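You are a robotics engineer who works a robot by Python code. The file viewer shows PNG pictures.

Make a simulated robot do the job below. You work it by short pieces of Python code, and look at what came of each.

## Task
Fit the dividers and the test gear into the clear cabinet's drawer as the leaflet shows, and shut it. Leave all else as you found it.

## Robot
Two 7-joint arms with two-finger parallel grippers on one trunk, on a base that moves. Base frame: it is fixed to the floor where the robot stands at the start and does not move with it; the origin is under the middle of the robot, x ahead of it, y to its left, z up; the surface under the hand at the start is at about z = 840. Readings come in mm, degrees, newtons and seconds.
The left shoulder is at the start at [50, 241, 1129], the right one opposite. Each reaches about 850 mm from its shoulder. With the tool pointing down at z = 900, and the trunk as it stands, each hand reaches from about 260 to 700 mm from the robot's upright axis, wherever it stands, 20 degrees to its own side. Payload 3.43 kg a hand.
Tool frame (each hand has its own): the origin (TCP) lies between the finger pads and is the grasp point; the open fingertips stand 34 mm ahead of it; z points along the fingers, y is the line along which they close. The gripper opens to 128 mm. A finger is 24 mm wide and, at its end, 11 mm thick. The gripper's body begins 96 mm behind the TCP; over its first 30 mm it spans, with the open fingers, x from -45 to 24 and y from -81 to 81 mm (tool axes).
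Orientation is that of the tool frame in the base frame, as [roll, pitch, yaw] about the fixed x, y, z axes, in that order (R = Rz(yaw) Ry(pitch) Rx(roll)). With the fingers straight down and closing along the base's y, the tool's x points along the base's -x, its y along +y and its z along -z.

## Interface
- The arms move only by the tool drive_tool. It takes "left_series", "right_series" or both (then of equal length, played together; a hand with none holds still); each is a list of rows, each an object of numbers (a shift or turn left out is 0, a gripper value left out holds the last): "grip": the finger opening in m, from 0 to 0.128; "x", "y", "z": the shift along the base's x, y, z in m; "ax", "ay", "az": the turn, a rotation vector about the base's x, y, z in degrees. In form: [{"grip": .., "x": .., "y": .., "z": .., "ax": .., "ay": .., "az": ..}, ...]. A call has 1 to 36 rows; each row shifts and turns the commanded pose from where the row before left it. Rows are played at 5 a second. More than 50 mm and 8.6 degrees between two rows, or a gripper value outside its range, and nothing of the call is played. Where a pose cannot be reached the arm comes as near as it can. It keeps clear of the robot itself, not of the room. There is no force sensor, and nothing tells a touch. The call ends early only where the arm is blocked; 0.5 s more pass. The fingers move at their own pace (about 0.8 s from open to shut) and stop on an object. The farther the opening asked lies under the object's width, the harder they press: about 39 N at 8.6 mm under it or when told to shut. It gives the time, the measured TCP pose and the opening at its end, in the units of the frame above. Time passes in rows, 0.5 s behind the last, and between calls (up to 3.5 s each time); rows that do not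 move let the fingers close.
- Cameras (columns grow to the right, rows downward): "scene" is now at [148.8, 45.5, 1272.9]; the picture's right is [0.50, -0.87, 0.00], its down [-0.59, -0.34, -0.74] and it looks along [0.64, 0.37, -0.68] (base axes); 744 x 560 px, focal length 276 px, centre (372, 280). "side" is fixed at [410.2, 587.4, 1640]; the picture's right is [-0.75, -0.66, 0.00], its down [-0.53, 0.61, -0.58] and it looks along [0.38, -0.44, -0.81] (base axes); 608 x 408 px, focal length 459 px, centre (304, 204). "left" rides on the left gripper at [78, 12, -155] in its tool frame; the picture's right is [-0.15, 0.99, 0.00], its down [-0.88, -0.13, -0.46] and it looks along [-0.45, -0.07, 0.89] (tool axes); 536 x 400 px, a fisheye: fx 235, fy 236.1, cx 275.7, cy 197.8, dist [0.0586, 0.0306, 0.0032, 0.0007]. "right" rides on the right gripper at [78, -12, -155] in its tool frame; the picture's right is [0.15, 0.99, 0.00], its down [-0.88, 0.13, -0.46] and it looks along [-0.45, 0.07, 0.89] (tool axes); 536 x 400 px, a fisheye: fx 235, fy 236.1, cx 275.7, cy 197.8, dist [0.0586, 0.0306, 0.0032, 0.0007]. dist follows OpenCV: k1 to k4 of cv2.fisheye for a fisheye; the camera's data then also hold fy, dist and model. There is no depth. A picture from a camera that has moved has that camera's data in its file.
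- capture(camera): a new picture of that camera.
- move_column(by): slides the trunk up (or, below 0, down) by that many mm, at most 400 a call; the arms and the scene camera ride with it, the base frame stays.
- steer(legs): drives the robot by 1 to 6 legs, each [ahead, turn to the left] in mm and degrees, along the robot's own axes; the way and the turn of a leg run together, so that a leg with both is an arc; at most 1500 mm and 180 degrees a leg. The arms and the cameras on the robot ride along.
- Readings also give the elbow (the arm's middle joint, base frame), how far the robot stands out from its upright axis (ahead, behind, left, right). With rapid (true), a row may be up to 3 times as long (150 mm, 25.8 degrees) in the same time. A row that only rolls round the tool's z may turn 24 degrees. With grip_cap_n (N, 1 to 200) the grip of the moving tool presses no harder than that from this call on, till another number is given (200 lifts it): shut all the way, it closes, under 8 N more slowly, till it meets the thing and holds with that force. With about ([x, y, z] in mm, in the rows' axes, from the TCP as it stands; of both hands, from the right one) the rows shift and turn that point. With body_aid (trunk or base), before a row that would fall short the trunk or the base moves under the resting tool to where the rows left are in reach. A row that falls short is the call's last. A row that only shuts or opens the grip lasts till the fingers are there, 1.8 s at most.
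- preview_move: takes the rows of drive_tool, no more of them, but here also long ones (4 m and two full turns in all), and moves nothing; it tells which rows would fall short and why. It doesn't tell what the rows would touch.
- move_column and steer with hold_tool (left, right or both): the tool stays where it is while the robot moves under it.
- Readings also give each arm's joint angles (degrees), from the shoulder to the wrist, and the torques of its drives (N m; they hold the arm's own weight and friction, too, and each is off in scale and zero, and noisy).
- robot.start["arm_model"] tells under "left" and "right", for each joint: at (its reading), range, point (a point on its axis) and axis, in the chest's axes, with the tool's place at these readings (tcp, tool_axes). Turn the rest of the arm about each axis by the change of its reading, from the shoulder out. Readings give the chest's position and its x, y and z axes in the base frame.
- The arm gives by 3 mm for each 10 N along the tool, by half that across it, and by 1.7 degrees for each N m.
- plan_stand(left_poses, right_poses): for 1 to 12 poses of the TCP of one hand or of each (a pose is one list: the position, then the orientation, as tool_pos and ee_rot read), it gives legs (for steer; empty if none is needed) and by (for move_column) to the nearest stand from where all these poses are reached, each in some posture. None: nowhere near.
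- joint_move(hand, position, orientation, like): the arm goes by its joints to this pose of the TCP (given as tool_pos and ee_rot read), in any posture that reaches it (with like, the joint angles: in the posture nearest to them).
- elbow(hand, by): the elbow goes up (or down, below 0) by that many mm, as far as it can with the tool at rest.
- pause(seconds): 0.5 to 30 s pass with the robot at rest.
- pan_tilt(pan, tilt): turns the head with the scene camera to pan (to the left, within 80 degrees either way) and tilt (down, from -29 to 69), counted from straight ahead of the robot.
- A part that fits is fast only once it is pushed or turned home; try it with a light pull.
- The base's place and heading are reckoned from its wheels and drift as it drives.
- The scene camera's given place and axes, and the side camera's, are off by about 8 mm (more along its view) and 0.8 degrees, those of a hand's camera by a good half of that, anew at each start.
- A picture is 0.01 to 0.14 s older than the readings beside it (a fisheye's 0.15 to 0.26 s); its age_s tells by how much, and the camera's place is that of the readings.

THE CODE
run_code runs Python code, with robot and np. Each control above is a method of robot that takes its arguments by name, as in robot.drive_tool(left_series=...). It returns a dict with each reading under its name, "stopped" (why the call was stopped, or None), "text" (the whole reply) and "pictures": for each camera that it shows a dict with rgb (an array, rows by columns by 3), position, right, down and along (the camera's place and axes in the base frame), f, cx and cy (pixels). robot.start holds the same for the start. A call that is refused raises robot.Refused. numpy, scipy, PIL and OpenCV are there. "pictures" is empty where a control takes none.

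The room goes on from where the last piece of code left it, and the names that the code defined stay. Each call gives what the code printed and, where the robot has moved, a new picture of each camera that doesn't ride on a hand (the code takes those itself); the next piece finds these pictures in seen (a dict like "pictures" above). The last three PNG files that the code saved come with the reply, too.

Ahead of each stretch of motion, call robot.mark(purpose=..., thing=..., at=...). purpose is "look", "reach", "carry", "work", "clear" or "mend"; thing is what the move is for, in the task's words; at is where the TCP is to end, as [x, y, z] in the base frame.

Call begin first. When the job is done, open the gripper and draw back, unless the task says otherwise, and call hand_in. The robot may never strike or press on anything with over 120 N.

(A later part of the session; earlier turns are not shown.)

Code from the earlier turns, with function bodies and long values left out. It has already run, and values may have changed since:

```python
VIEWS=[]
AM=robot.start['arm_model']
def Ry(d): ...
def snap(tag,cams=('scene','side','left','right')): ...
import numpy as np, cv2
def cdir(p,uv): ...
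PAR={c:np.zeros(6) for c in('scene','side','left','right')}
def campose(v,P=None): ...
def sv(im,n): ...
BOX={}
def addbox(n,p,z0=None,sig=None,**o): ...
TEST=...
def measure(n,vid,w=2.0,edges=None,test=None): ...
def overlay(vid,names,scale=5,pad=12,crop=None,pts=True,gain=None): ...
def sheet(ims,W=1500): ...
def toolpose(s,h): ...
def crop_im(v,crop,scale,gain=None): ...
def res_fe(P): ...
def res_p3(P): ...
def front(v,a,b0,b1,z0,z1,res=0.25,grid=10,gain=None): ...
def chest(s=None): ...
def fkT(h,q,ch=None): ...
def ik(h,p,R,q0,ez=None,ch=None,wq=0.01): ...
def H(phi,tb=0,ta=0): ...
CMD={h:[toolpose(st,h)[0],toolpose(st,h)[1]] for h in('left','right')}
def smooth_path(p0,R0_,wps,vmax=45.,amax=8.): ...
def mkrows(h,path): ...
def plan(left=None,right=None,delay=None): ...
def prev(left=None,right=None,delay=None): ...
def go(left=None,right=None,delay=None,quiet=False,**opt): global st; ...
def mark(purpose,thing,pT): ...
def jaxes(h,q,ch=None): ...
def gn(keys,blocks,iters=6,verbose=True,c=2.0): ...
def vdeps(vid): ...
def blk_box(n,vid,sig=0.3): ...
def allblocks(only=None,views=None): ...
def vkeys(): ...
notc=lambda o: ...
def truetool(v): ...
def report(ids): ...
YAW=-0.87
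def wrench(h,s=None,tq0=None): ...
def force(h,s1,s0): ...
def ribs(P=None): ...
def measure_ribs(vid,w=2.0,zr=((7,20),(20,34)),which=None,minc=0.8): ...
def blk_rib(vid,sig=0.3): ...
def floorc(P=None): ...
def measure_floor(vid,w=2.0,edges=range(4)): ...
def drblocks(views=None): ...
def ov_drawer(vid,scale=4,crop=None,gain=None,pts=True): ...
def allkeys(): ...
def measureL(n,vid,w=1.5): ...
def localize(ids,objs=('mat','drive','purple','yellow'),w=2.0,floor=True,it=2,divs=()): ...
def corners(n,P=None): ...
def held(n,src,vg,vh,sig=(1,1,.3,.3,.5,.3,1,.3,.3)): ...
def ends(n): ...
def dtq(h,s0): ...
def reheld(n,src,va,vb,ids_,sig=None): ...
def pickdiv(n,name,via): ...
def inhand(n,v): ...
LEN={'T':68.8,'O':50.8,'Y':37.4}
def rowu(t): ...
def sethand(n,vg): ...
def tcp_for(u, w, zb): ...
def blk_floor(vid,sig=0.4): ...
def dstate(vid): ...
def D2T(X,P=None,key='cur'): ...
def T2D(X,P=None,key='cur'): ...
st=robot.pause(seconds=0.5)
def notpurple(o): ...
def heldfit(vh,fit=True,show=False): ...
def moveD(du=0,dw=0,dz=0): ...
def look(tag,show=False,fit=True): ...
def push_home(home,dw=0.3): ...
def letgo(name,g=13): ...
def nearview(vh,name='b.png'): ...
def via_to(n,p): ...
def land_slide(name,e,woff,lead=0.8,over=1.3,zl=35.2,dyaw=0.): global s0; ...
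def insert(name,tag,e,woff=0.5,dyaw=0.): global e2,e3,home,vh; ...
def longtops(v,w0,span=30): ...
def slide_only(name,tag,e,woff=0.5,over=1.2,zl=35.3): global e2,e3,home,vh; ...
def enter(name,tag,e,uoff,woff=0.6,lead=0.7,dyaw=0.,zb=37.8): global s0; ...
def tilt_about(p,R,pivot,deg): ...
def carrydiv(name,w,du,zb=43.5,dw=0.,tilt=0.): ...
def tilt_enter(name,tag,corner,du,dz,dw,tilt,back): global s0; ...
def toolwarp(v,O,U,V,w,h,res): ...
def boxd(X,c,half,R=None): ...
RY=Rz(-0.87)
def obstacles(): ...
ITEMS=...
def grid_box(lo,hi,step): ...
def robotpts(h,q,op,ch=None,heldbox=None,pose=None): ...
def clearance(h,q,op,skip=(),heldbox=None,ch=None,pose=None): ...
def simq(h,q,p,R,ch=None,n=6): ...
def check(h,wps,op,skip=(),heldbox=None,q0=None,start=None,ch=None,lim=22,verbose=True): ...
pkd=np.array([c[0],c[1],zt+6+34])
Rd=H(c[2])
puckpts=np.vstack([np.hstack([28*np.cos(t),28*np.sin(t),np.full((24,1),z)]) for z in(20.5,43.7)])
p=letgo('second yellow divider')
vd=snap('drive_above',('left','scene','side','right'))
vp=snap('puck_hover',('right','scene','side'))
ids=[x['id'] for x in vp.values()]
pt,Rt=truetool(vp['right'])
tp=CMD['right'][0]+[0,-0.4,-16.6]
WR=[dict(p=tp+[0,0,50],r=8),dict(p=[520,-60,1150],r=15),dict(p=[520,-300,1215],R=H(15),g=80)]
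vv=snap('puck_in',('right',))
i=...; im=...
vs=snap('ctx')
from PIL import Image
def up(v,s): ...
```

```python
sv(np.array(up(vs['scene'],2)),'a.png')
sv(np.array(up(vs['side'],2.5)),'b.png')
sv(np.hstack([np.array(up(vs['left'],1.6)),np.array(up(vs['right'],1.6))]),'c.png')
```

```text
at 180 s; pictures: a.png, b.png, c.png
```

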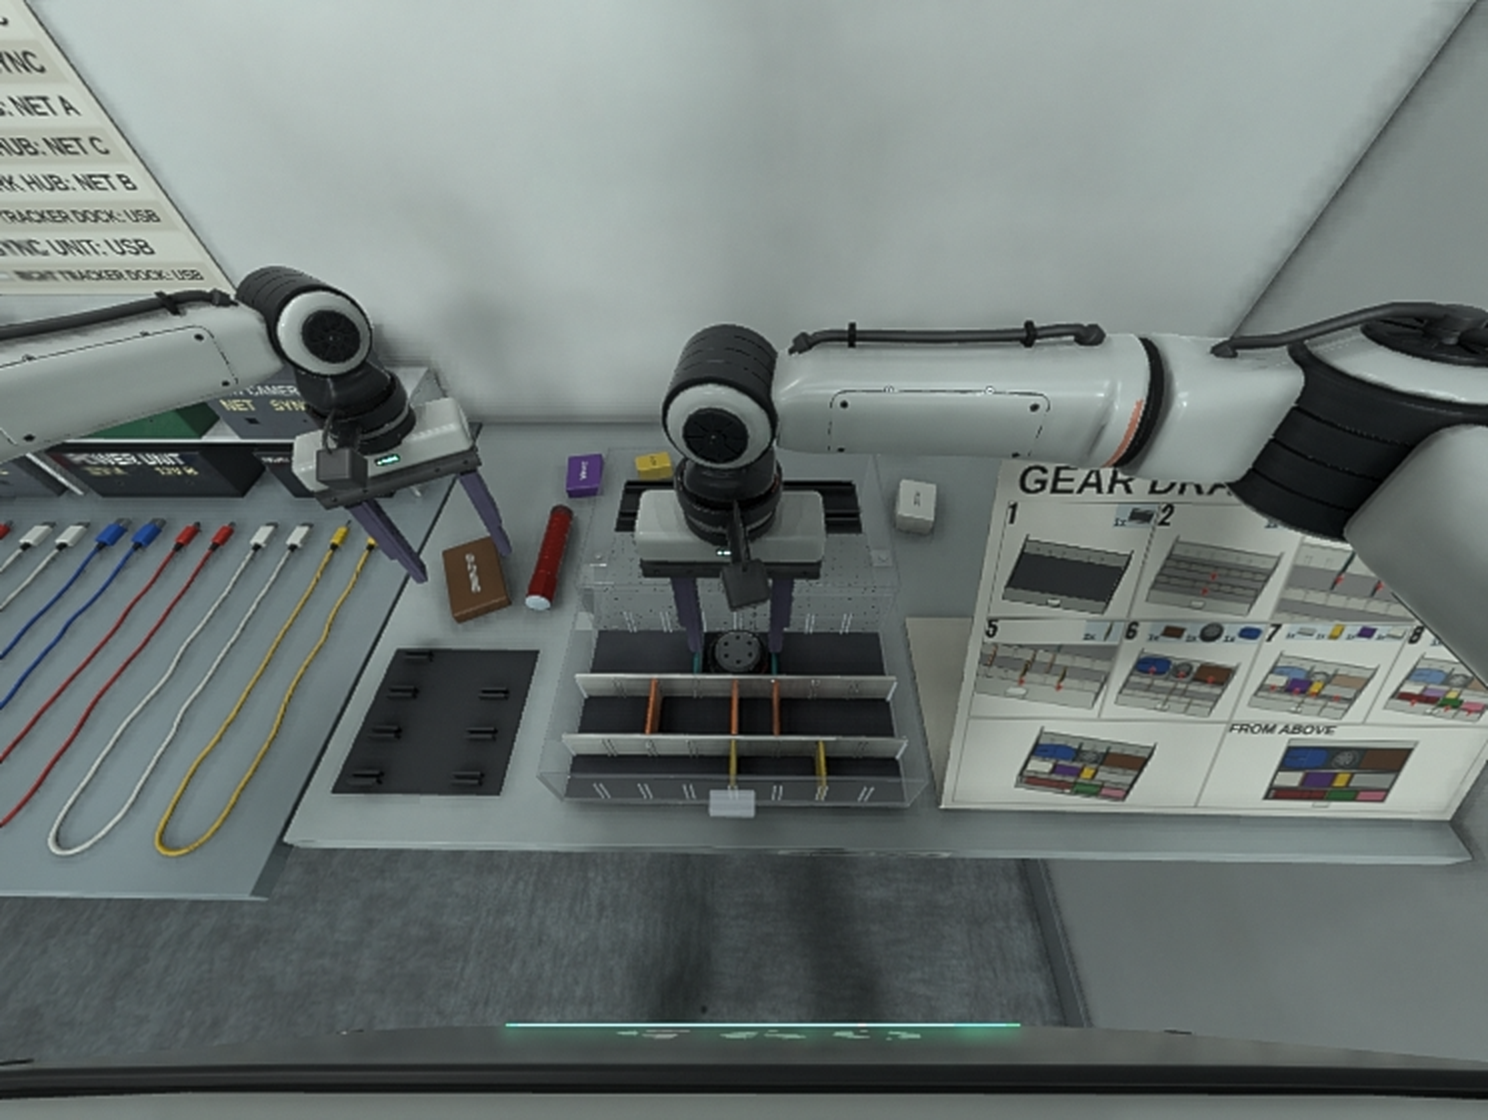

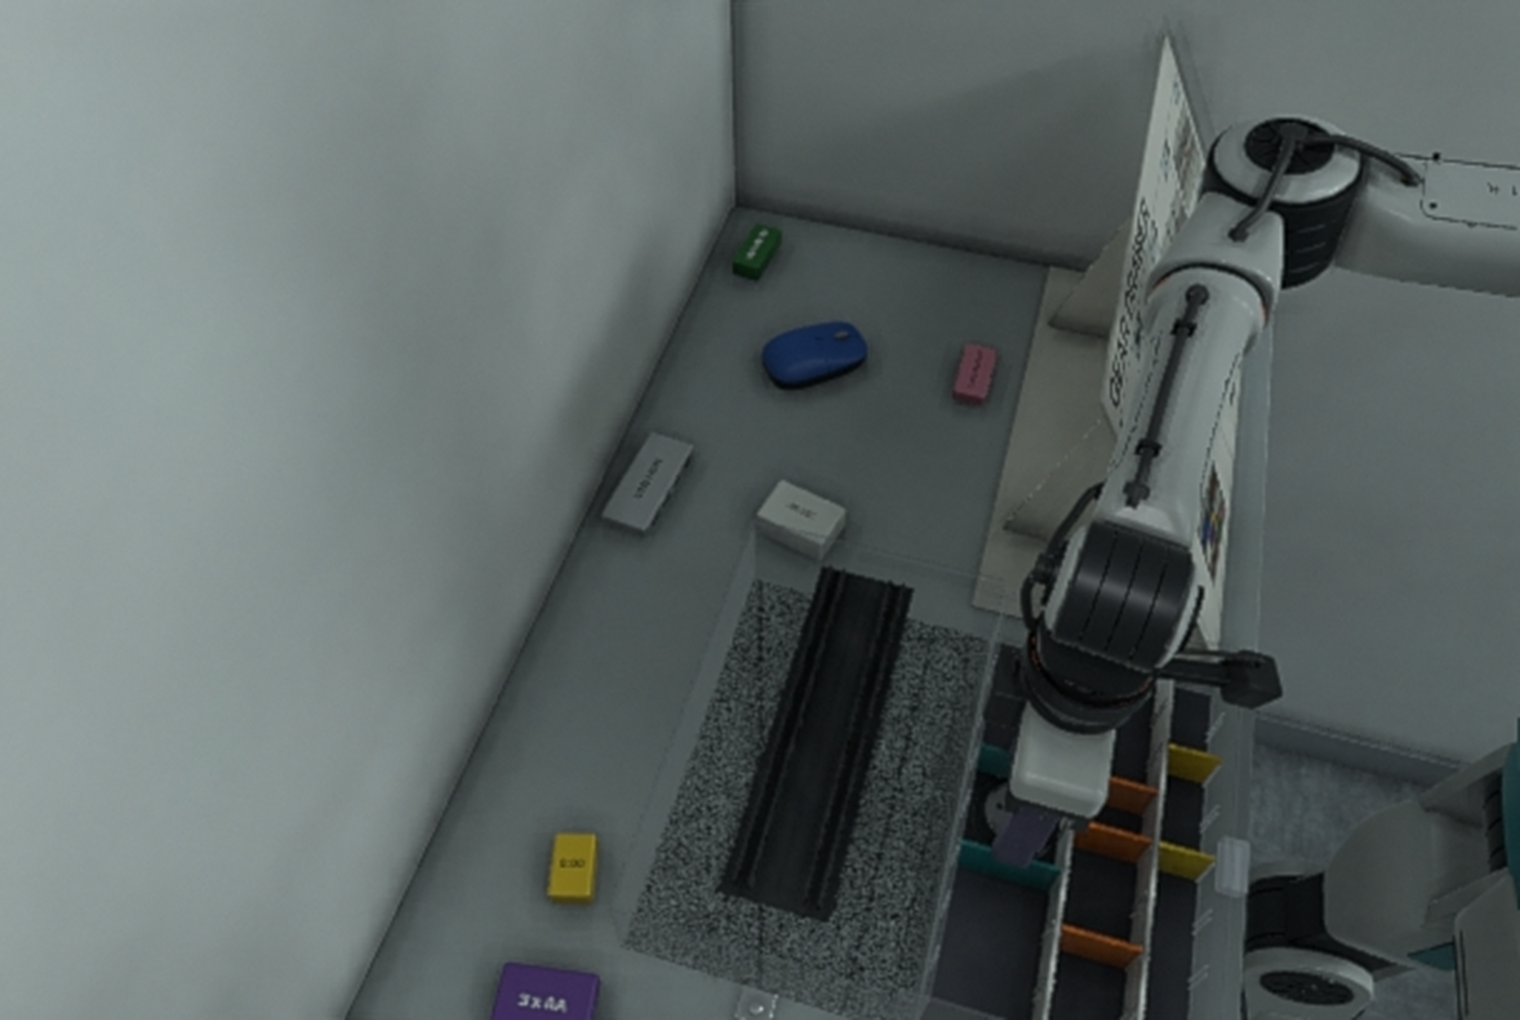

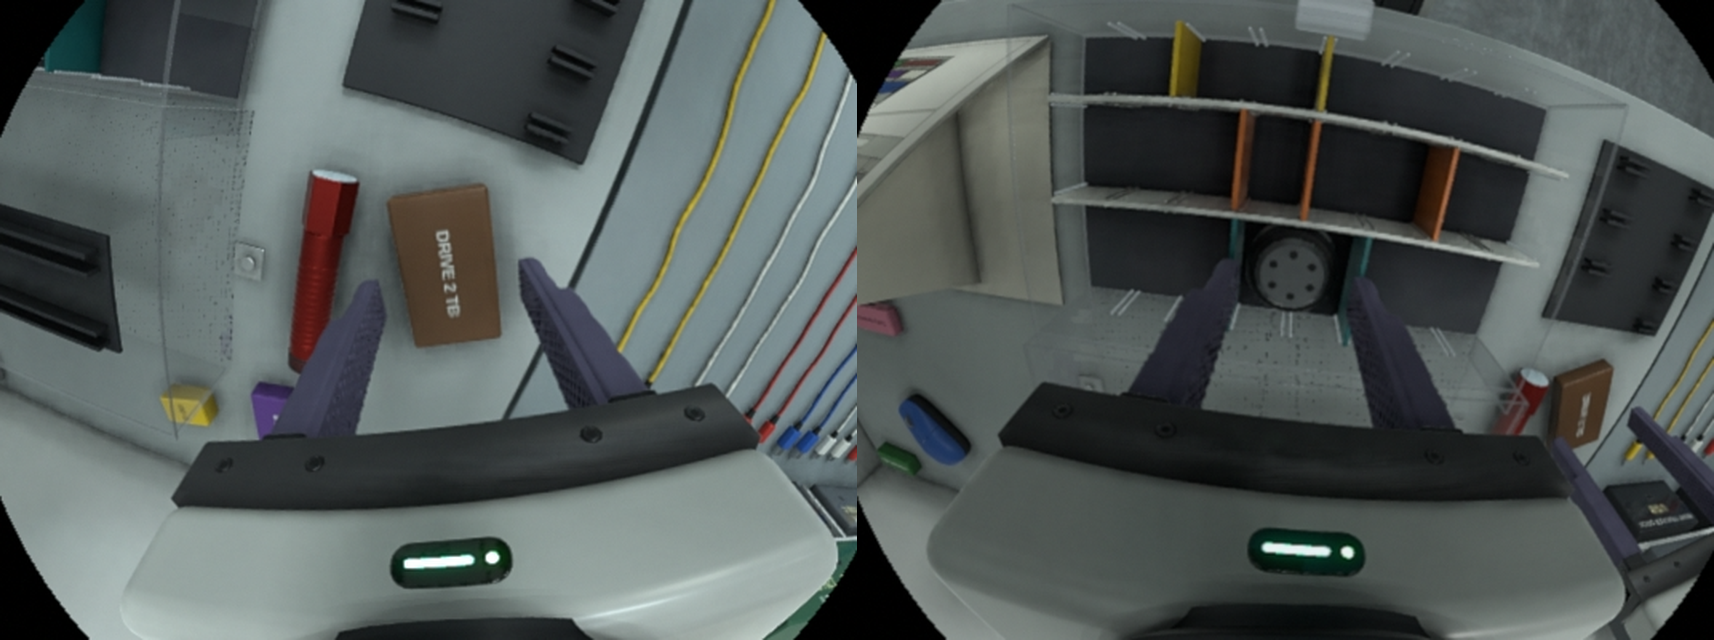

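```python
from scipy.optimize import minimize
Dd,Wd=PAR['dg'][:2]; print(Dd,Wd,D2T([0,0,0]),D2T([Dd,0,0]),T2D([581,8,921]))
def dobs():
    B=[]
    def add(n,lo,hi): B.append((n,np.array(lo,float),np.array(hi,float)))
    hw=Wd/2
    add('floor',[-3,-hw,-10],[Dd+3,hw,0]); add('front',[-3,-hw-3,0],[0,hw+3,62]); add('back',[Dd,-hw-3,0],[Dd+3,hw+3,62])
    add('left',[-3,hw,0],[Dd+10,hw+3,62]); add('right',[-3,-hw-3,0],[Dd+10,-hw,62])
    uc=T2D([581,8,921])[0]; add('cab',[uc,-153,-5],[uc+190,153,73.7])
    for n,u in(('L1',39.4),('L2',94.4)):
        add(n,[u-1.5,-hw,0],[u+1.5,hw,40])
        for s in(1,-1): add('srib',[u-4,min(s*hw,s*(hw-2.2)),0],[u+4,max(s*hw,s*(hw-2.2)),38])
    for k in range(-3,4):
        w=k*36.38
        add('rib',[0,w-4,0],[2.2,w+4,37]); add('rib',[Dd-2.2,w-4,0],[Dd,w+4,37])
        for u in(39.4,94.4): add('rib',[u-3.7,w-4,0],[u+3.7,w+4,37])
    for t,(u0,u1),ws in(('T',(96,Dd),(1,-1)),('O',(40.9,92.9),(2,0,-1)),('Y',(0,37.9),(0,-2))):
        for k in ws: add(t+str(k),[u0,k*36.38-1.5,0],[u1,k*36.38+1.5,40])
    return B
DOB=dobs(); DLO=np.array([b[1] for b in DOB]); DHI=np.array([b[2] for b in DOB]); DN=[b[0] for b in DOB]
def sdist(X,sel=None):
    lo,hi=(DLO,DHI) if sel is None else (DLO[sel],DHI[sel])
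    d=np.maximum(lo[None]-X[:,None],X[:,None]-hi[None]); return (np.linalg.norm(np.maximum(d,0),axis=2)+np.minimum(d.max(2),0)).min(0)
def surf(lo,hi,step):
    g=[np.linspace(l,h,max(2,int(np.ceil((h-l)/step))+1)) for l,h in zip(lo,hi)]
    X=np.stack(np.meshgrid(*g,indexing='ij'),-1).reshape(-1,3); m=((np.abs(X-lo)<1e-6)|(np.abs(X-hi)<1e-6)).sum(1)
    return X[m>=2]
def fingerpts(op):
    F=[surf(np.array([-11.5,op/2 if s>0 else -op/2-10.5,-9]),np.array([11.5,op/2+10.5 if s>0 else -op/2,34]),1.5) for s in(1,-1)]
    F+=[surf(np.array([-12,op/2 if s>0 else -op/2-16.5,-60]),np.array([12,op/2+16.5 if s>0 else -op/2,-9]),3) for s in(1,-1)]
    return np.vstack(F)
def HD(phi,tb=0,ta=0): return RY@H(phi,tb,ta)   # in drawer axes
def placeopt(size,s,tip,phi,x0,extra=5,co=2.0,cf=2.0,cfl=1.5,bounds=None,gam=0,obj=None,verbose=True):
    """size=(along tool x, along tool y, height); s = item centre along tool x; tip = fingertips above item's bottom"""
    L,Wi,h=size; Q=Ry(gam); c=np.array([0,0,34.])+Q@np.array([s,0,tip-h/2])
    O=(surf(-np.array(size)/2,np.array(size)/2,1.5) if obj is None else obj)@Q.T+c; F=fingerpts(Wi+extra)
    cc=np.array(x0[:3]); sel=np.where(np.linalg.norm(np.maximum(np.maximum(DLO-cc,cc-DHI),0)[:,:2],axis=1)<L/2+25)[0]
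    isf=np.array([DN[i]=='floor' for i in sel])
    def pose(x): R=H(phi,x[3],x[4]); return x[:3]-R@c,R
    def cons(x):
        p,R=pose(x); return np.r_[sdist(p+O@R.T,sel)-np.where(isf,cfl,co),sdist(p+F@R.T,sel)-cf]
    r=minimize(lambda x:x[2]+2e-4*(x[3]**2+x[4]**2),x0,constraints=dict(type='ineq',fun=cons),bounds=bounds,method='SLSQP',options=dict(maxiter=80,eps=0.02))
    x=r.x; p,R=pose(x); cs=cons(x); Z=(p+O@R.T)[:,2]; Zb=(p+(surf(-np.array(size)/2,np.array(size)/2,200)@Q.T+c)@R.T)[:,2]
    if verbose: print('s',s,'x',np.round(x,1),'drop',round(x[2]-h/2,1),'low',round(Z.min(),1),'corners z',np.round(np.sort(Zb)).astype(int),'viol',round(cs.min(),2),'act',[('o:' if i<len(sel) else 'f:')+DN[sel[i%len(sel)]] for i in np.where(cs<0.2)[0]])
    return x,p,R,c
# tool x at phi=-90 points to +b ; gripping the far end -> item centre at +x
for s in(0,20,28,34):
    for ta0 in(-15,):
        placeopt((98.5,57.5,15.5),s,6,-90,[130,-91.5,50,-15,ta0 if s else 0],bounds=[(100,160),(-110,-70),(0,90),(-35,5),(-35,35)])
print(H(-90,-15,-20)[:,2])
```

```text
165.79995203793985 290.254226310128 [408.34433706  12.31259187 847.28211913] [574.12565929   9.82717486 847.28211913] [172.70091051  -1.72392005  73.71788087]
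s 0 x [138.7 -91.1  54.9 -35.   -0. ] drop 47.1 low 32.0 corners z [32 32 45 45 65 65 78 78] viol -0.0 act ['o:back', 'f:L2']
s 20 x [135.  -89.6  53.1 -32.  -30.5] drop 45.3 low 9.3 corners z [ 9 21 36 47 59 71 86 97] viol -0.0 act ['o:right', 'o:rib', 'o:T-1', 'f:cab', 'f:L2', 'f:rib']
s 28 x [127.6 -89.5  48.4 -17.9 -20.7] drop 40.7 low 15.9 corners z [16 30 32 46 51 64 67 81] viol -0.0 act ['o:L2', 'o:rib', 'o:T-1', 'f:back', 'f:L2']
s 34 x [127.6 -91.2  47.5 -17.6 -17.7] drop 39.7 low 17.2 corners z [17 31 34 47 48 61 64 78] viol -0.0 act ['o:right', 'o:L2', 'o:rib', 'f:back', 'f:L2']
[ 0.25881905 -0.33036609 -0.90767337]
at 180 s; pictures: none, as the robot has not moved
```

```python
import time
t=time.time()
for s in(30,36):
  for gam in (0,):
    for x0 in ([130,-91.5,40,0,-40],[128,-91.5,42,-10,-30]):
        placeopt((98.5,57.5,15.5),s,5,-90,x0,bounds=[(100,160),(-110,-70),(0,90),(-25,5),(-55,55)],gam=gam)
for s in(-36,):
    for x0 in ([130,-91.5,40,0,40],[128,-91.5,42,-10,30]):
        placeopt((98.5,57.5,15.5),s,5,-90,x0,bounds=[(100,160),(-110,-70),(0,90),(-25,5),(-55,55)])
print(time.time()-t)
```

```text
s 30 x [129.1 -91.   35.4  -2.  -32.6] drop 27.6 low 1.5 corners z [ 2  3 15 16 55 56 68 69] viol -2.88 act ['o:floor', 'o:rib', 'f:back', 'f:cab', 'f:L2']
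s 30 x [129.7 -91.5  44.6 -20.6 -36.2] drop 36.8 low 1.5 corners z [ 2 13 18 30 60 71 76 88] viol -0.0 act ['o:floor', 'o:rib', 'f:back', 'f:L2']
s 36 x [129.1 -90.5  33.4  -2.  -29.5] drop 25.6 low 1.5 corners z [ 2  3 15 17 50 52 64 65] viol -2.88 act ['o:floor', 'o:rib', 'f:back', 'f:cab', 'f:L2']
s 36 x [129.9 -91.5  42.4 -19.7 -32.7] drop 34.6 low 1.5 corners z [ 1 14 18 30 55 67 71 83] viol -0.0 act ['o:floor', 'o:rib', 'f:back', 'f:L2']
s -36 x [129.1 -91.7  33.3  -1.9  29.5] drop 25.6 low 1.5 corners z [ 1  3 15 17 50 52 63 65] viol -2.88 act ['o:floor', 'o:rib', 'f:back', 'f:cab', 'f:L2']
s -36 x [129.9 -91.2  42.4 -19.7  32.7] drop 34.6 low 1.5 corners z [ 1 14 18 30 55 67 71 83] viol -0.0 act ['o:floor', 'o:rib', 'f:back', 'f:L2']
3.1076323986053467
at 180 s; pictures: none, as the robot has not moved
```

```python
tp=CMD['right'][0].copy()
WR=[dict(p=tp+[0,0,35],v=35),dict(p=tp+[15,-2,75],r=10),dict(p=[672,-90,1030],r=15,R=H(10,-4)),dict(p=[676,-385,1030],R=H(33,-4),g=78),dict(n=1)]
q=check('right',WR,62,skip=('T1','T-1'),lim=60)
prev(right=WR)
# reach from stand B
chA=chest(); print(chA)
print(AM['right']['range'])
```

```text
right 14 rows; ik err 0.0 q [93, 53, -86, 75, 89, -93, -11] elbow [ 376. -480. 1232.] 
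    [('finger', 'dback', 22.9, 0), ('finger', 'cabinet', 27.6, 1), ('finger', 'L2', 29.5, 0), ('finger', 'O-1', 32.0, 0), ('finger', 'O0', 43.4, 0), ('elbow', 'rightwall', 43.4, 13), ('finger', 'O2', 43.5, 0), ('fore', 'leaflet', 44.1, 0), ('elbow', 'leaflet', 44.5, 0), ('finger', 'rack', 46.8, 3), ('upper', 'rightwall', 54.4, 13), ('upper', 'leaflet', 55.5, 0)]
14 rows: every row is in reach
(array([ 123.26133587,   -3.93612509, 1220.9       ]), array([[ 1.00003201e+00, -4.27132501e-04, -3.57227691e-04],
       [ 4.27132501e-04,  1.00003201e+00, -4.88710193e-05],
       [ 4.00000000e-04,  0.00000000e+00,  1.00000000e+00]]))
[[-66.0, 170.0], [-23.0, 147.0], [-147.0, 147.0], [2.0, 144.0], [-164.0, 164.0], [-115.0, 115.0], [-172.0, 172.0]]
at 180 s; pictures: scene, side
```

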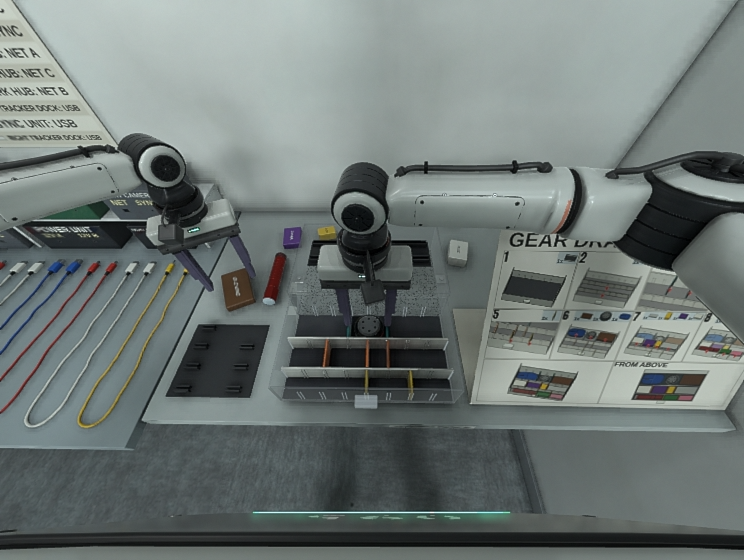

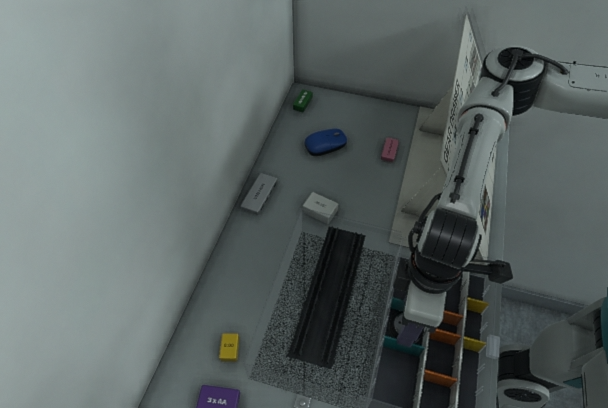

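```python
WR=[dict(p=tp+[0,0,35],v=35),dict(p=tp+[15,-2,75],r=10),dict(p=[672,-90,1030],r=15,R=H(10,-4)),dict(p=[676,-360,1030],R=H(33,-4),g=78),dict(n=1)]
mark('clear','puck',[676,-360,1030])
go(right=WR)
vs=snap('rhover')
sv(np.array(up(vs['right'],2.5)),'a.png')
sv(np.array(up(vs['scene'],2)),'b.png')
```

```text
right cmd [ 676. -360. 1030.] err [-0.4 -0.6  0.5] [ 0.01 -0.05  0.14] open 77.8 q [94, 51, -87, 77, 90, -93, -7] elb [ 380. -472. 1233.] tq [17.71, -0.22, 5.9, 1.55, -0.42, 0.08, -0.15]
at 183 s; pictures: scene, side, a.png, b.png
```

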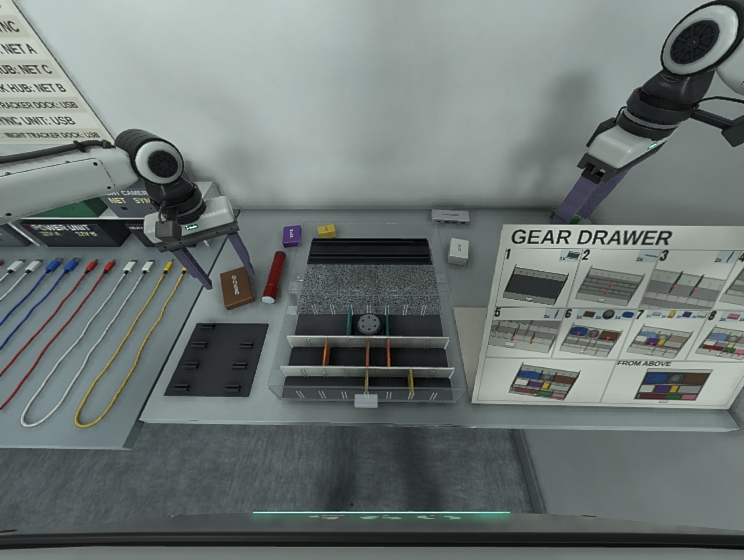

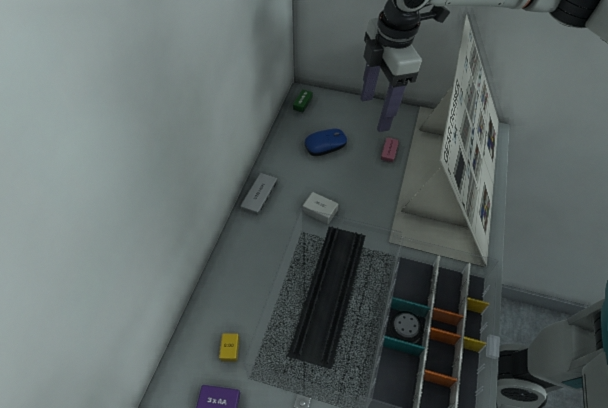

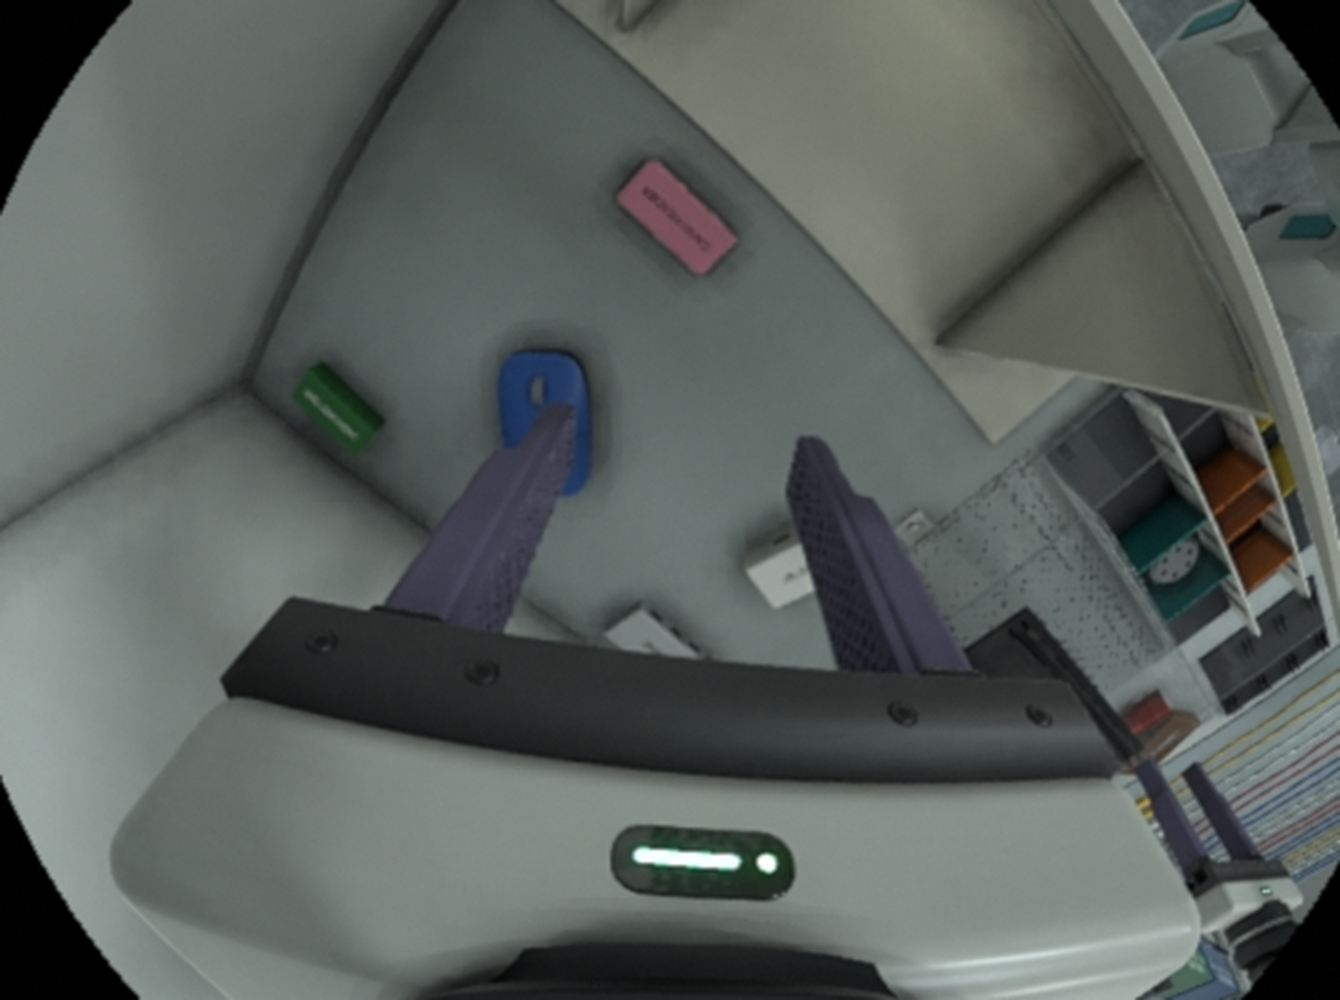

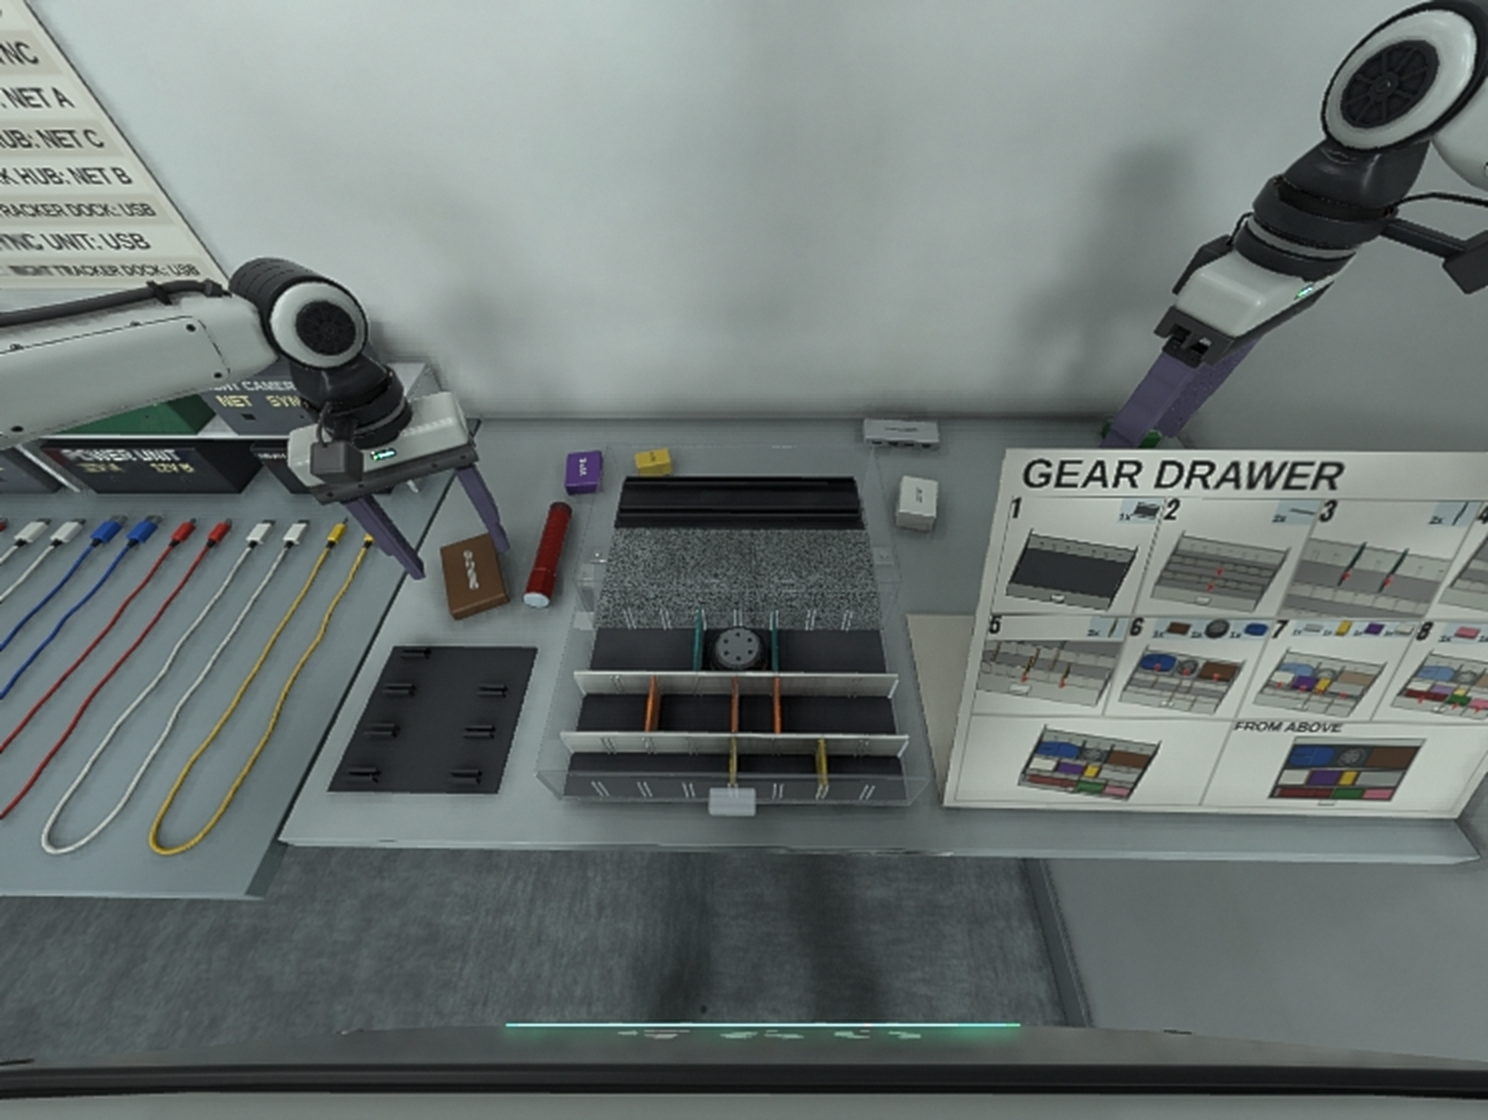

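```python
print(st['chest position'],toolpose(st,'left')[0],CMD['left'][0])
bd=[(100,160),(-110,-70),(0,90),(-25,5),(-55,55)]
x,p,R,c=placeopt((98.5,57.5,15.5),33,5,-90,[128,-91.5,42,-15,-30],bounds=bd,co=2.7,cf=2.5,cfl=3)
x2,p2,R2,c2=placeopt((98.5,57.5,15.5),33,5,-90,[128,-91.5,42,-15,-20],bounds=bd[:4]+[(-24,0)],co=2.7,cf=2.5,cfl=3)
x3,p3,R3,c3=placeopt((98.5,57.5,15.5),33,5,-90,[128,-91.5,42,-15,-20],bounds=bd[:4]+[(-28,0)],co=2.7,cf=2.5,cfl=3)
ax=np.array([np.cos(np.radians(24.8)),np.sin(np.radians(24.8)),0])
pk=np.array([646.7,305.2,877.6])+33*ax
PD=D2T(p); RD=RY@R; print(pk,PD,RD[:,2])
hb=grid_box(c-np.array([49.3,28.8,7.8]),c+np.array([49.3,28.8,7.8]),8)
W=[dict(p=pk+[0,0,45]),dict(p=[640,250,1000],r=15,R=H(0)),dict(p=[545,60,1020],R=RY@H(-55,-10,-12),r=10),dict(p=PD+[0,0,60],R=RD),dict(p=PD)]
q=check('left',W,57.5,skip=('drive',),heldbox=hb,start=(pk,H(24.8)),lim=25)
print(PAR['drive'],BOX['drive'])
```

```text
[113.1, 51.8, 1215.6] [646.59066982 307.33772254 910.8       ] [646.73846778 305.23731693 914.6       ]
s 33 x [130.4 -91.5  45.3 -21.6 -34. ] drop 37.6 low 3.0 corners z [ 3 15 21 33 58 70 76 88] viol -0.0 act ['o:floor', 'o:right', 'o:rib', 'o:T-1', 'f:cab', 'f:L2']
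s 33 x [128.7 -91.5  41.9 -14.2 -24. ] drop 34.2 low 8.6 corners z [ 9 21 22 35 49 62 62 75] viol -3.61 act ['o:right', 'o:rib', 'o:T-1', 'f:back', 'f:L2']
s 33 x [128.8 -91.5  42.  -17.1 -28. ] drop 34.2 low 4.8 corners z [ 5 18 20 33 51 64 66 79] viol -3.35 act ['o:right', 'o:rib', 'o:T-1', 'f:back', 'f:L2']
[676.65665679 319.04191872 877.6       ] [525.64596873 -92.04811804 935.1497478 ] [ 0.36096384 -0.52582953 -0.77020024]
left 20 rows; ik err 0.0 q [81, 20, -101, 117, 44, -55, 27] elbow [ 468.  327. 1166.] 
    [('held', 'T-1', 2.8, 19), ('held', 'dright', 2.8, 19), ('finger', 'L2', 2.8, 19), ('finger', 'dback', 4.1, 19), ('finger', 'cabinet', 4.3, 19), ('held', 'L2', 4.9, 19), ('held', 'dback', 5.8, 19), ('finger', 'dright', 6.7, 19), ('held', 'table', 11.7, 19), ('held', 'cabinet', 12.6, 19), ('held', 'O-1', 16.7, 19), ('held', 'torch', 17.4, 0)]
[646.73846778 305.23731693  24.82327325  98.39006597  57.26174715
  15.72343651] {'z0': None}
at 183 s; pictures: none, as the robot has not moved
```

```python
pkc=pk+[0,-0.6,2.2]
mark('reach','drive',pkc)
go(left=[dict(p=pkc+[-3,-1.4,12],v=40,g=70),dict(p=pkc,v=12),dict(n=1)])
vs=snap('drv_pre',('left',)); i=vs['left']['id']
localize([i],objs=('mat','drive','purple','yellow')); report([i])
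sv(np.array(up(vs['left'],2.5)),'a.png')
sv(overlay(i,['drive'],scale=6),'b.png')
print(PAR['drive'])
```

```text
left cmd [676.7 318.4 879.8] err [-0.1  0.9 -1.1] [-0.13  0.05  0.18] open 69.9 q [84, 43, -100, 71, 91, -75, 52] elb [ 409.  433. 1191.] tq [10.26, -0.2, 6.29, 0.07, -0.17, -0.09, 0.15]
250 drv_pre [676.5 318.2 877.5] -read [-0.  -1.1 -1.2] -camread [-0.3 -0.1 -2.2] rot-read [-0.01  0.32  0.14]
[646.73846778 305.23731693  24.82327325  98.39006597  57.26174715
  15.72343651]
at 184 s; pictures: scene, side, a.png, b.png
```

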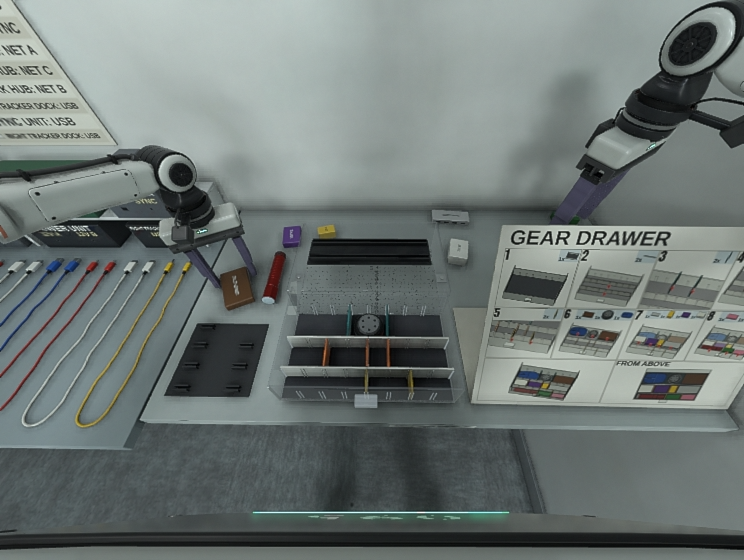

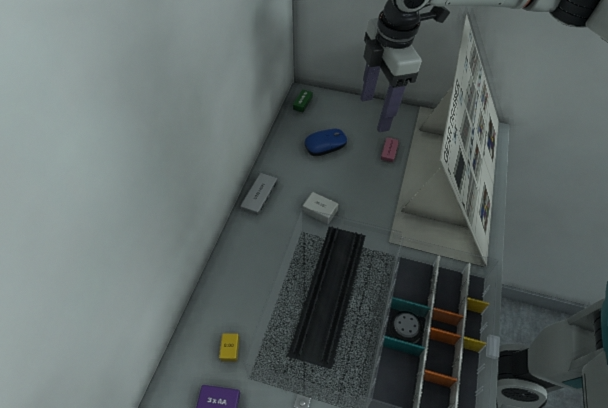

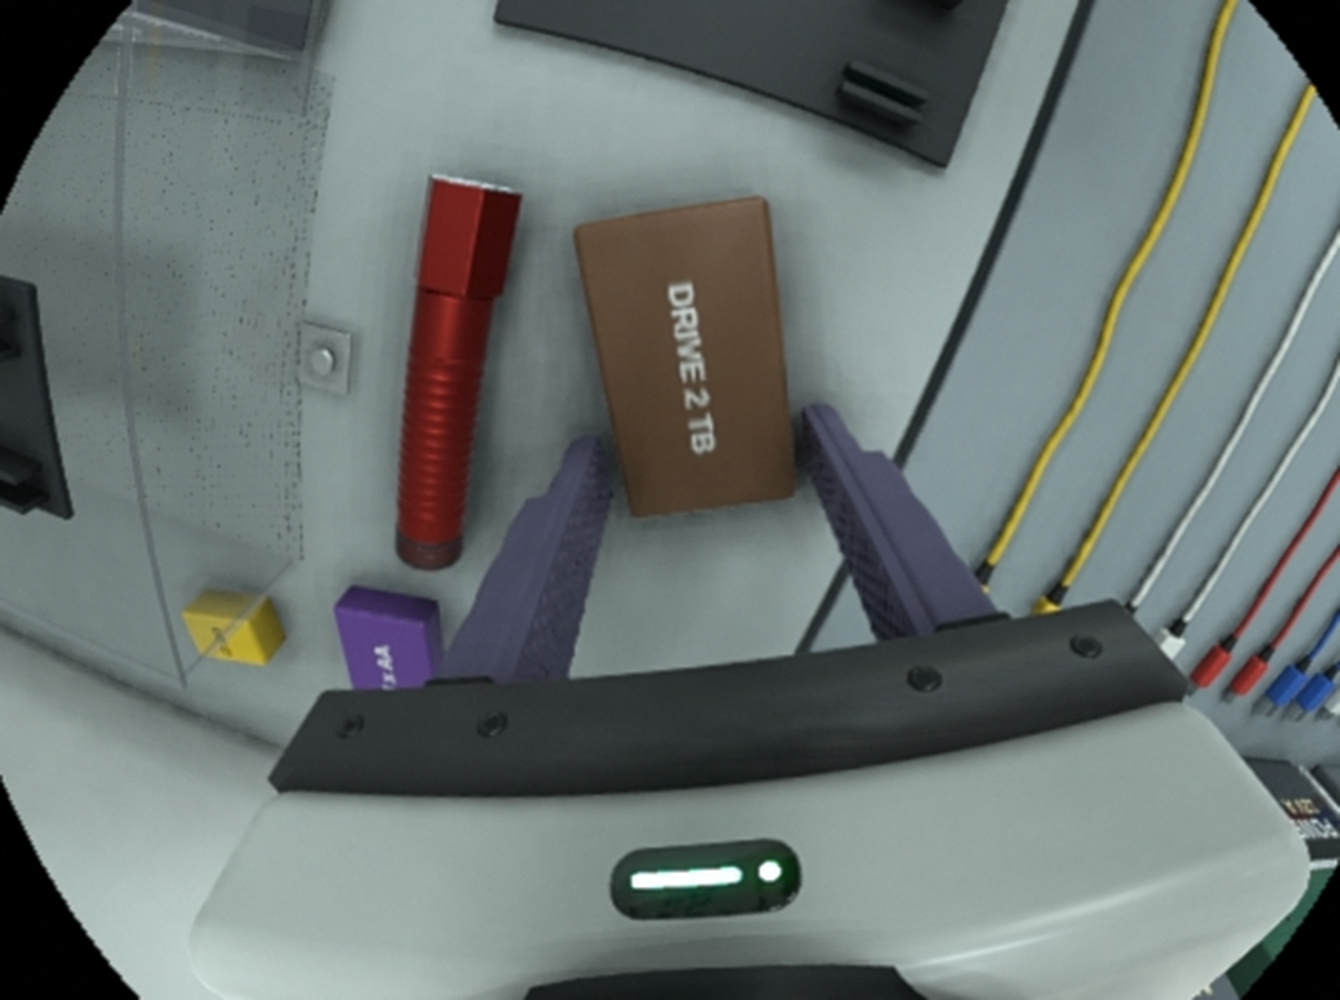

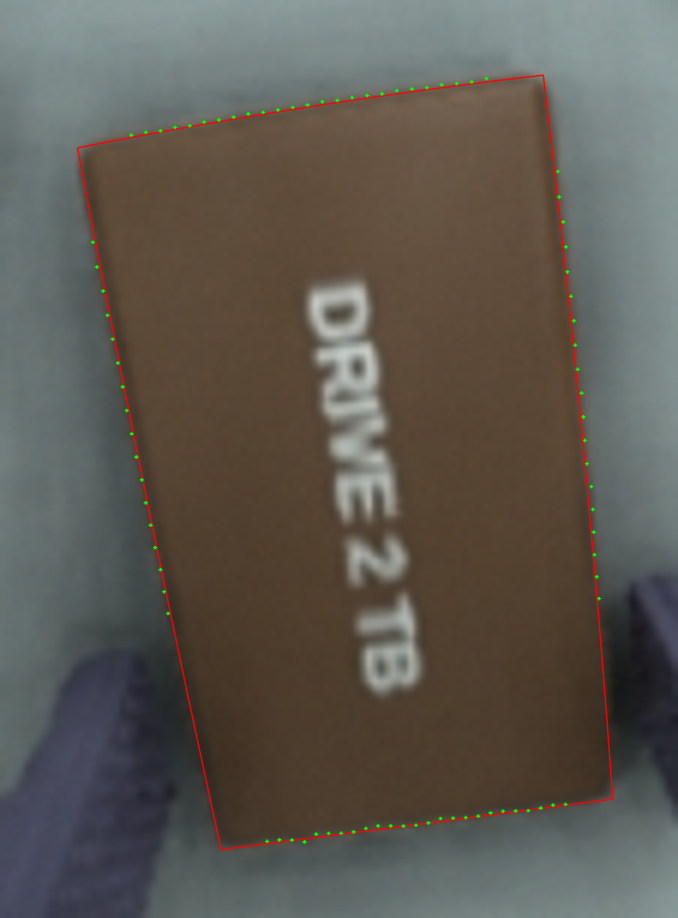

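```python
go(left=[dict(g=46)],grip_cap_n=200)
vs=snap('drv_grip',('left',)); ig=vs['left']['id']
x,p,R,c=placeopt((98.4,57.3,15.7),33,5,-90,[130,-91.5,45,-21,-33],bounds=bd,co=2.4,cf=2.4,cfl=2.5,extra=4.5)
PD=D2T(p); RD=RY@R; p0=CMD['left'][0].copy()
W=[dict(p=p0+[0,0,20],v=20),dict(p=p0+[-5,-5,60],r=10),dict(p=[630,230,1005],r=15,R=H(-5)),dict(p=[545,40,1025],R=RY@H(-58,-12,-16),r=10),dict(p=PD+[0,8,80],R=RD,r=6),dict(p=PD+[0,0,46],v=20),dict(n=1)]
q=check('left',W,57.5,skip=('drive',),heldbox=hb,lim=25)
print(st['left_opening'])
if 53<st['left_opening']<59:
    mark('carry','drive',PD)
    go(left=W)
    ITEMS.pop('drive')
    vs=snap('drv_hover'); i=vs['left']['id']
    sv(np.array(up(vs['left'],2.5)),'a.png')
```

```text
left cmd [676.7 318.4 879.8] err [ 0.   0.7 -1.2] [-0.13  0.05  0.18] open 58.4 q [84, 43, -100, 71, 91, -75, 52] elb [ 409.  433. 1191.] tq [10.33, -0.4, 5.89, -0.32, -0.17, -0.25, 0.14]
s 33 x [130.1 -91.5  44.2 -19.9 -33.9] drop 36.3 low 2.5 corners z [ 2 15 19 31 57 70 74 86] viol -0.0 act ['o:floor', 'o:rib', 'f:back', 'f:L2']
left 21 rows; ik err 0.0 q [87, 21, -97, 119, 54, -56, 23] elbow [ 469.  331. 1196.] 
    [('held', 'dback', 6.5, 19), ('held', 'table', 12.3, 0), ('held', 'cabinet', 12.8, 19), ('held', 'L2', 12.9, 19), ('held', 'torch', 16.8, 0), ('finger', 'table', 17.3, 0), ('held', 'T-1', 23.2, 19)]
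58.4
left cmd [526.3 -92.  980.2] err [-0.1  0.9 -2.2] [-0.25  0.09  0.41] open 58.4 q [86, 21, -97, 119, 54, -57, 24] elb [ 469.  331. 1192.] tq [9.25, -0.94, 7.58, 1.19, -0.55, 0.46, 0.13]
at 189 s; pictures: scene, side, a.png
```

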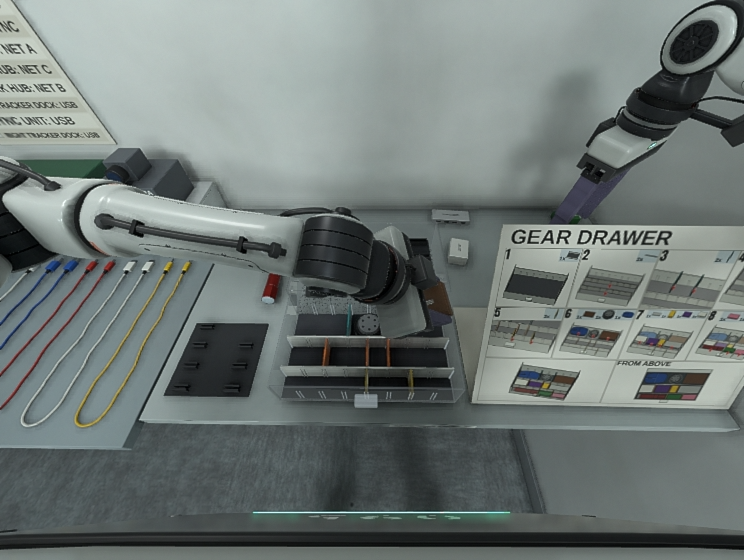

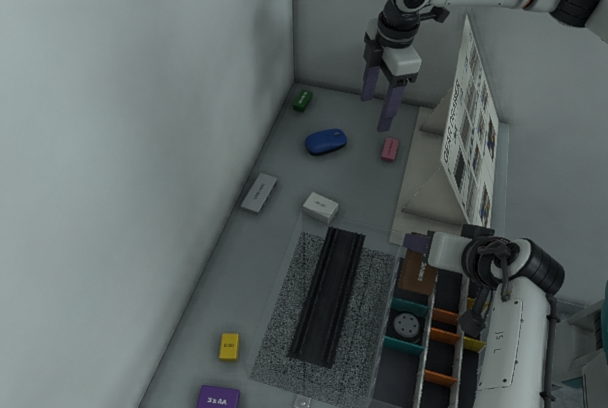

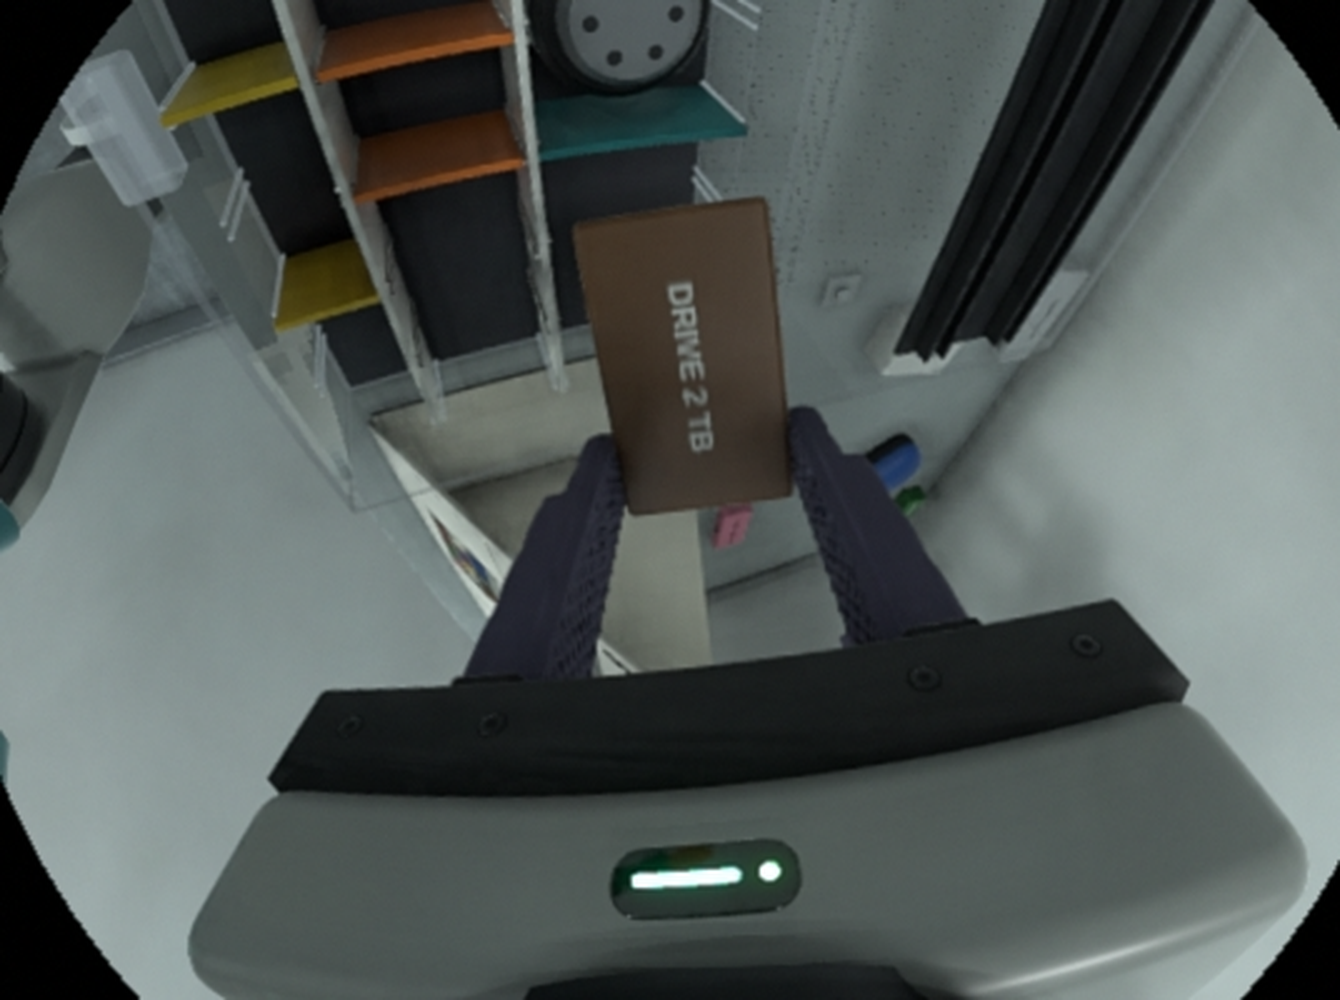

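```python
print(TEST.keys(),LEN,BOX['T1'],BOX['hd'],BOX['L2o'],PAR['zd'])
PDIV=[]
for t,ws in(('T',(1,-1)),('O',(2,0,-1)),('Y',(0,-2))):
    for k in ws:
        cT=D2T([rowu(t),k*36.38,0]); n='p%s%d'%(t,k); PDIV.append(n)
        addbox(n,[cT[0],cT[1],YAW,LEN[t],3.1,40],z0='zd',sig=[.5,.4,.4,.3,.15,.2],t=t+'1')
localize([i],objs=(),divs=PDIV+['L1n','L2o'],w=2.5,it=3); report([i])
sv(overlay(i,PDIV+['L1n','L2o'],scale=4,crop=(20,0,360,220)),'a.png')
sv(ov_drawer(i,4,crop=(20,0,360,220)),'b.png')
```

```text
dict_keys(['mat', 'drive', 'purple', 'yellow', 'pink', 'green', 'white', 'hub', 'handle', 'T', 'O', 'Y', 'L']) {'T': 68.8, 'O': 50.8, 'Y': 37.4} {'z0': 'zd', 't': 'T'} {'z0': 0.0, 't': 'Y'} {'z0': 0.0, 't': 'L'} [844.65069507]
254 drv_hover [525.2 -92.5 976.4] -read [-0.9 -1.5 -1.6] -camread [-0.3 -1.2 -1.4] rot-read [ 0.29 -0.1  -0.14]
at 189 s; pictures: a.png, b.png
```

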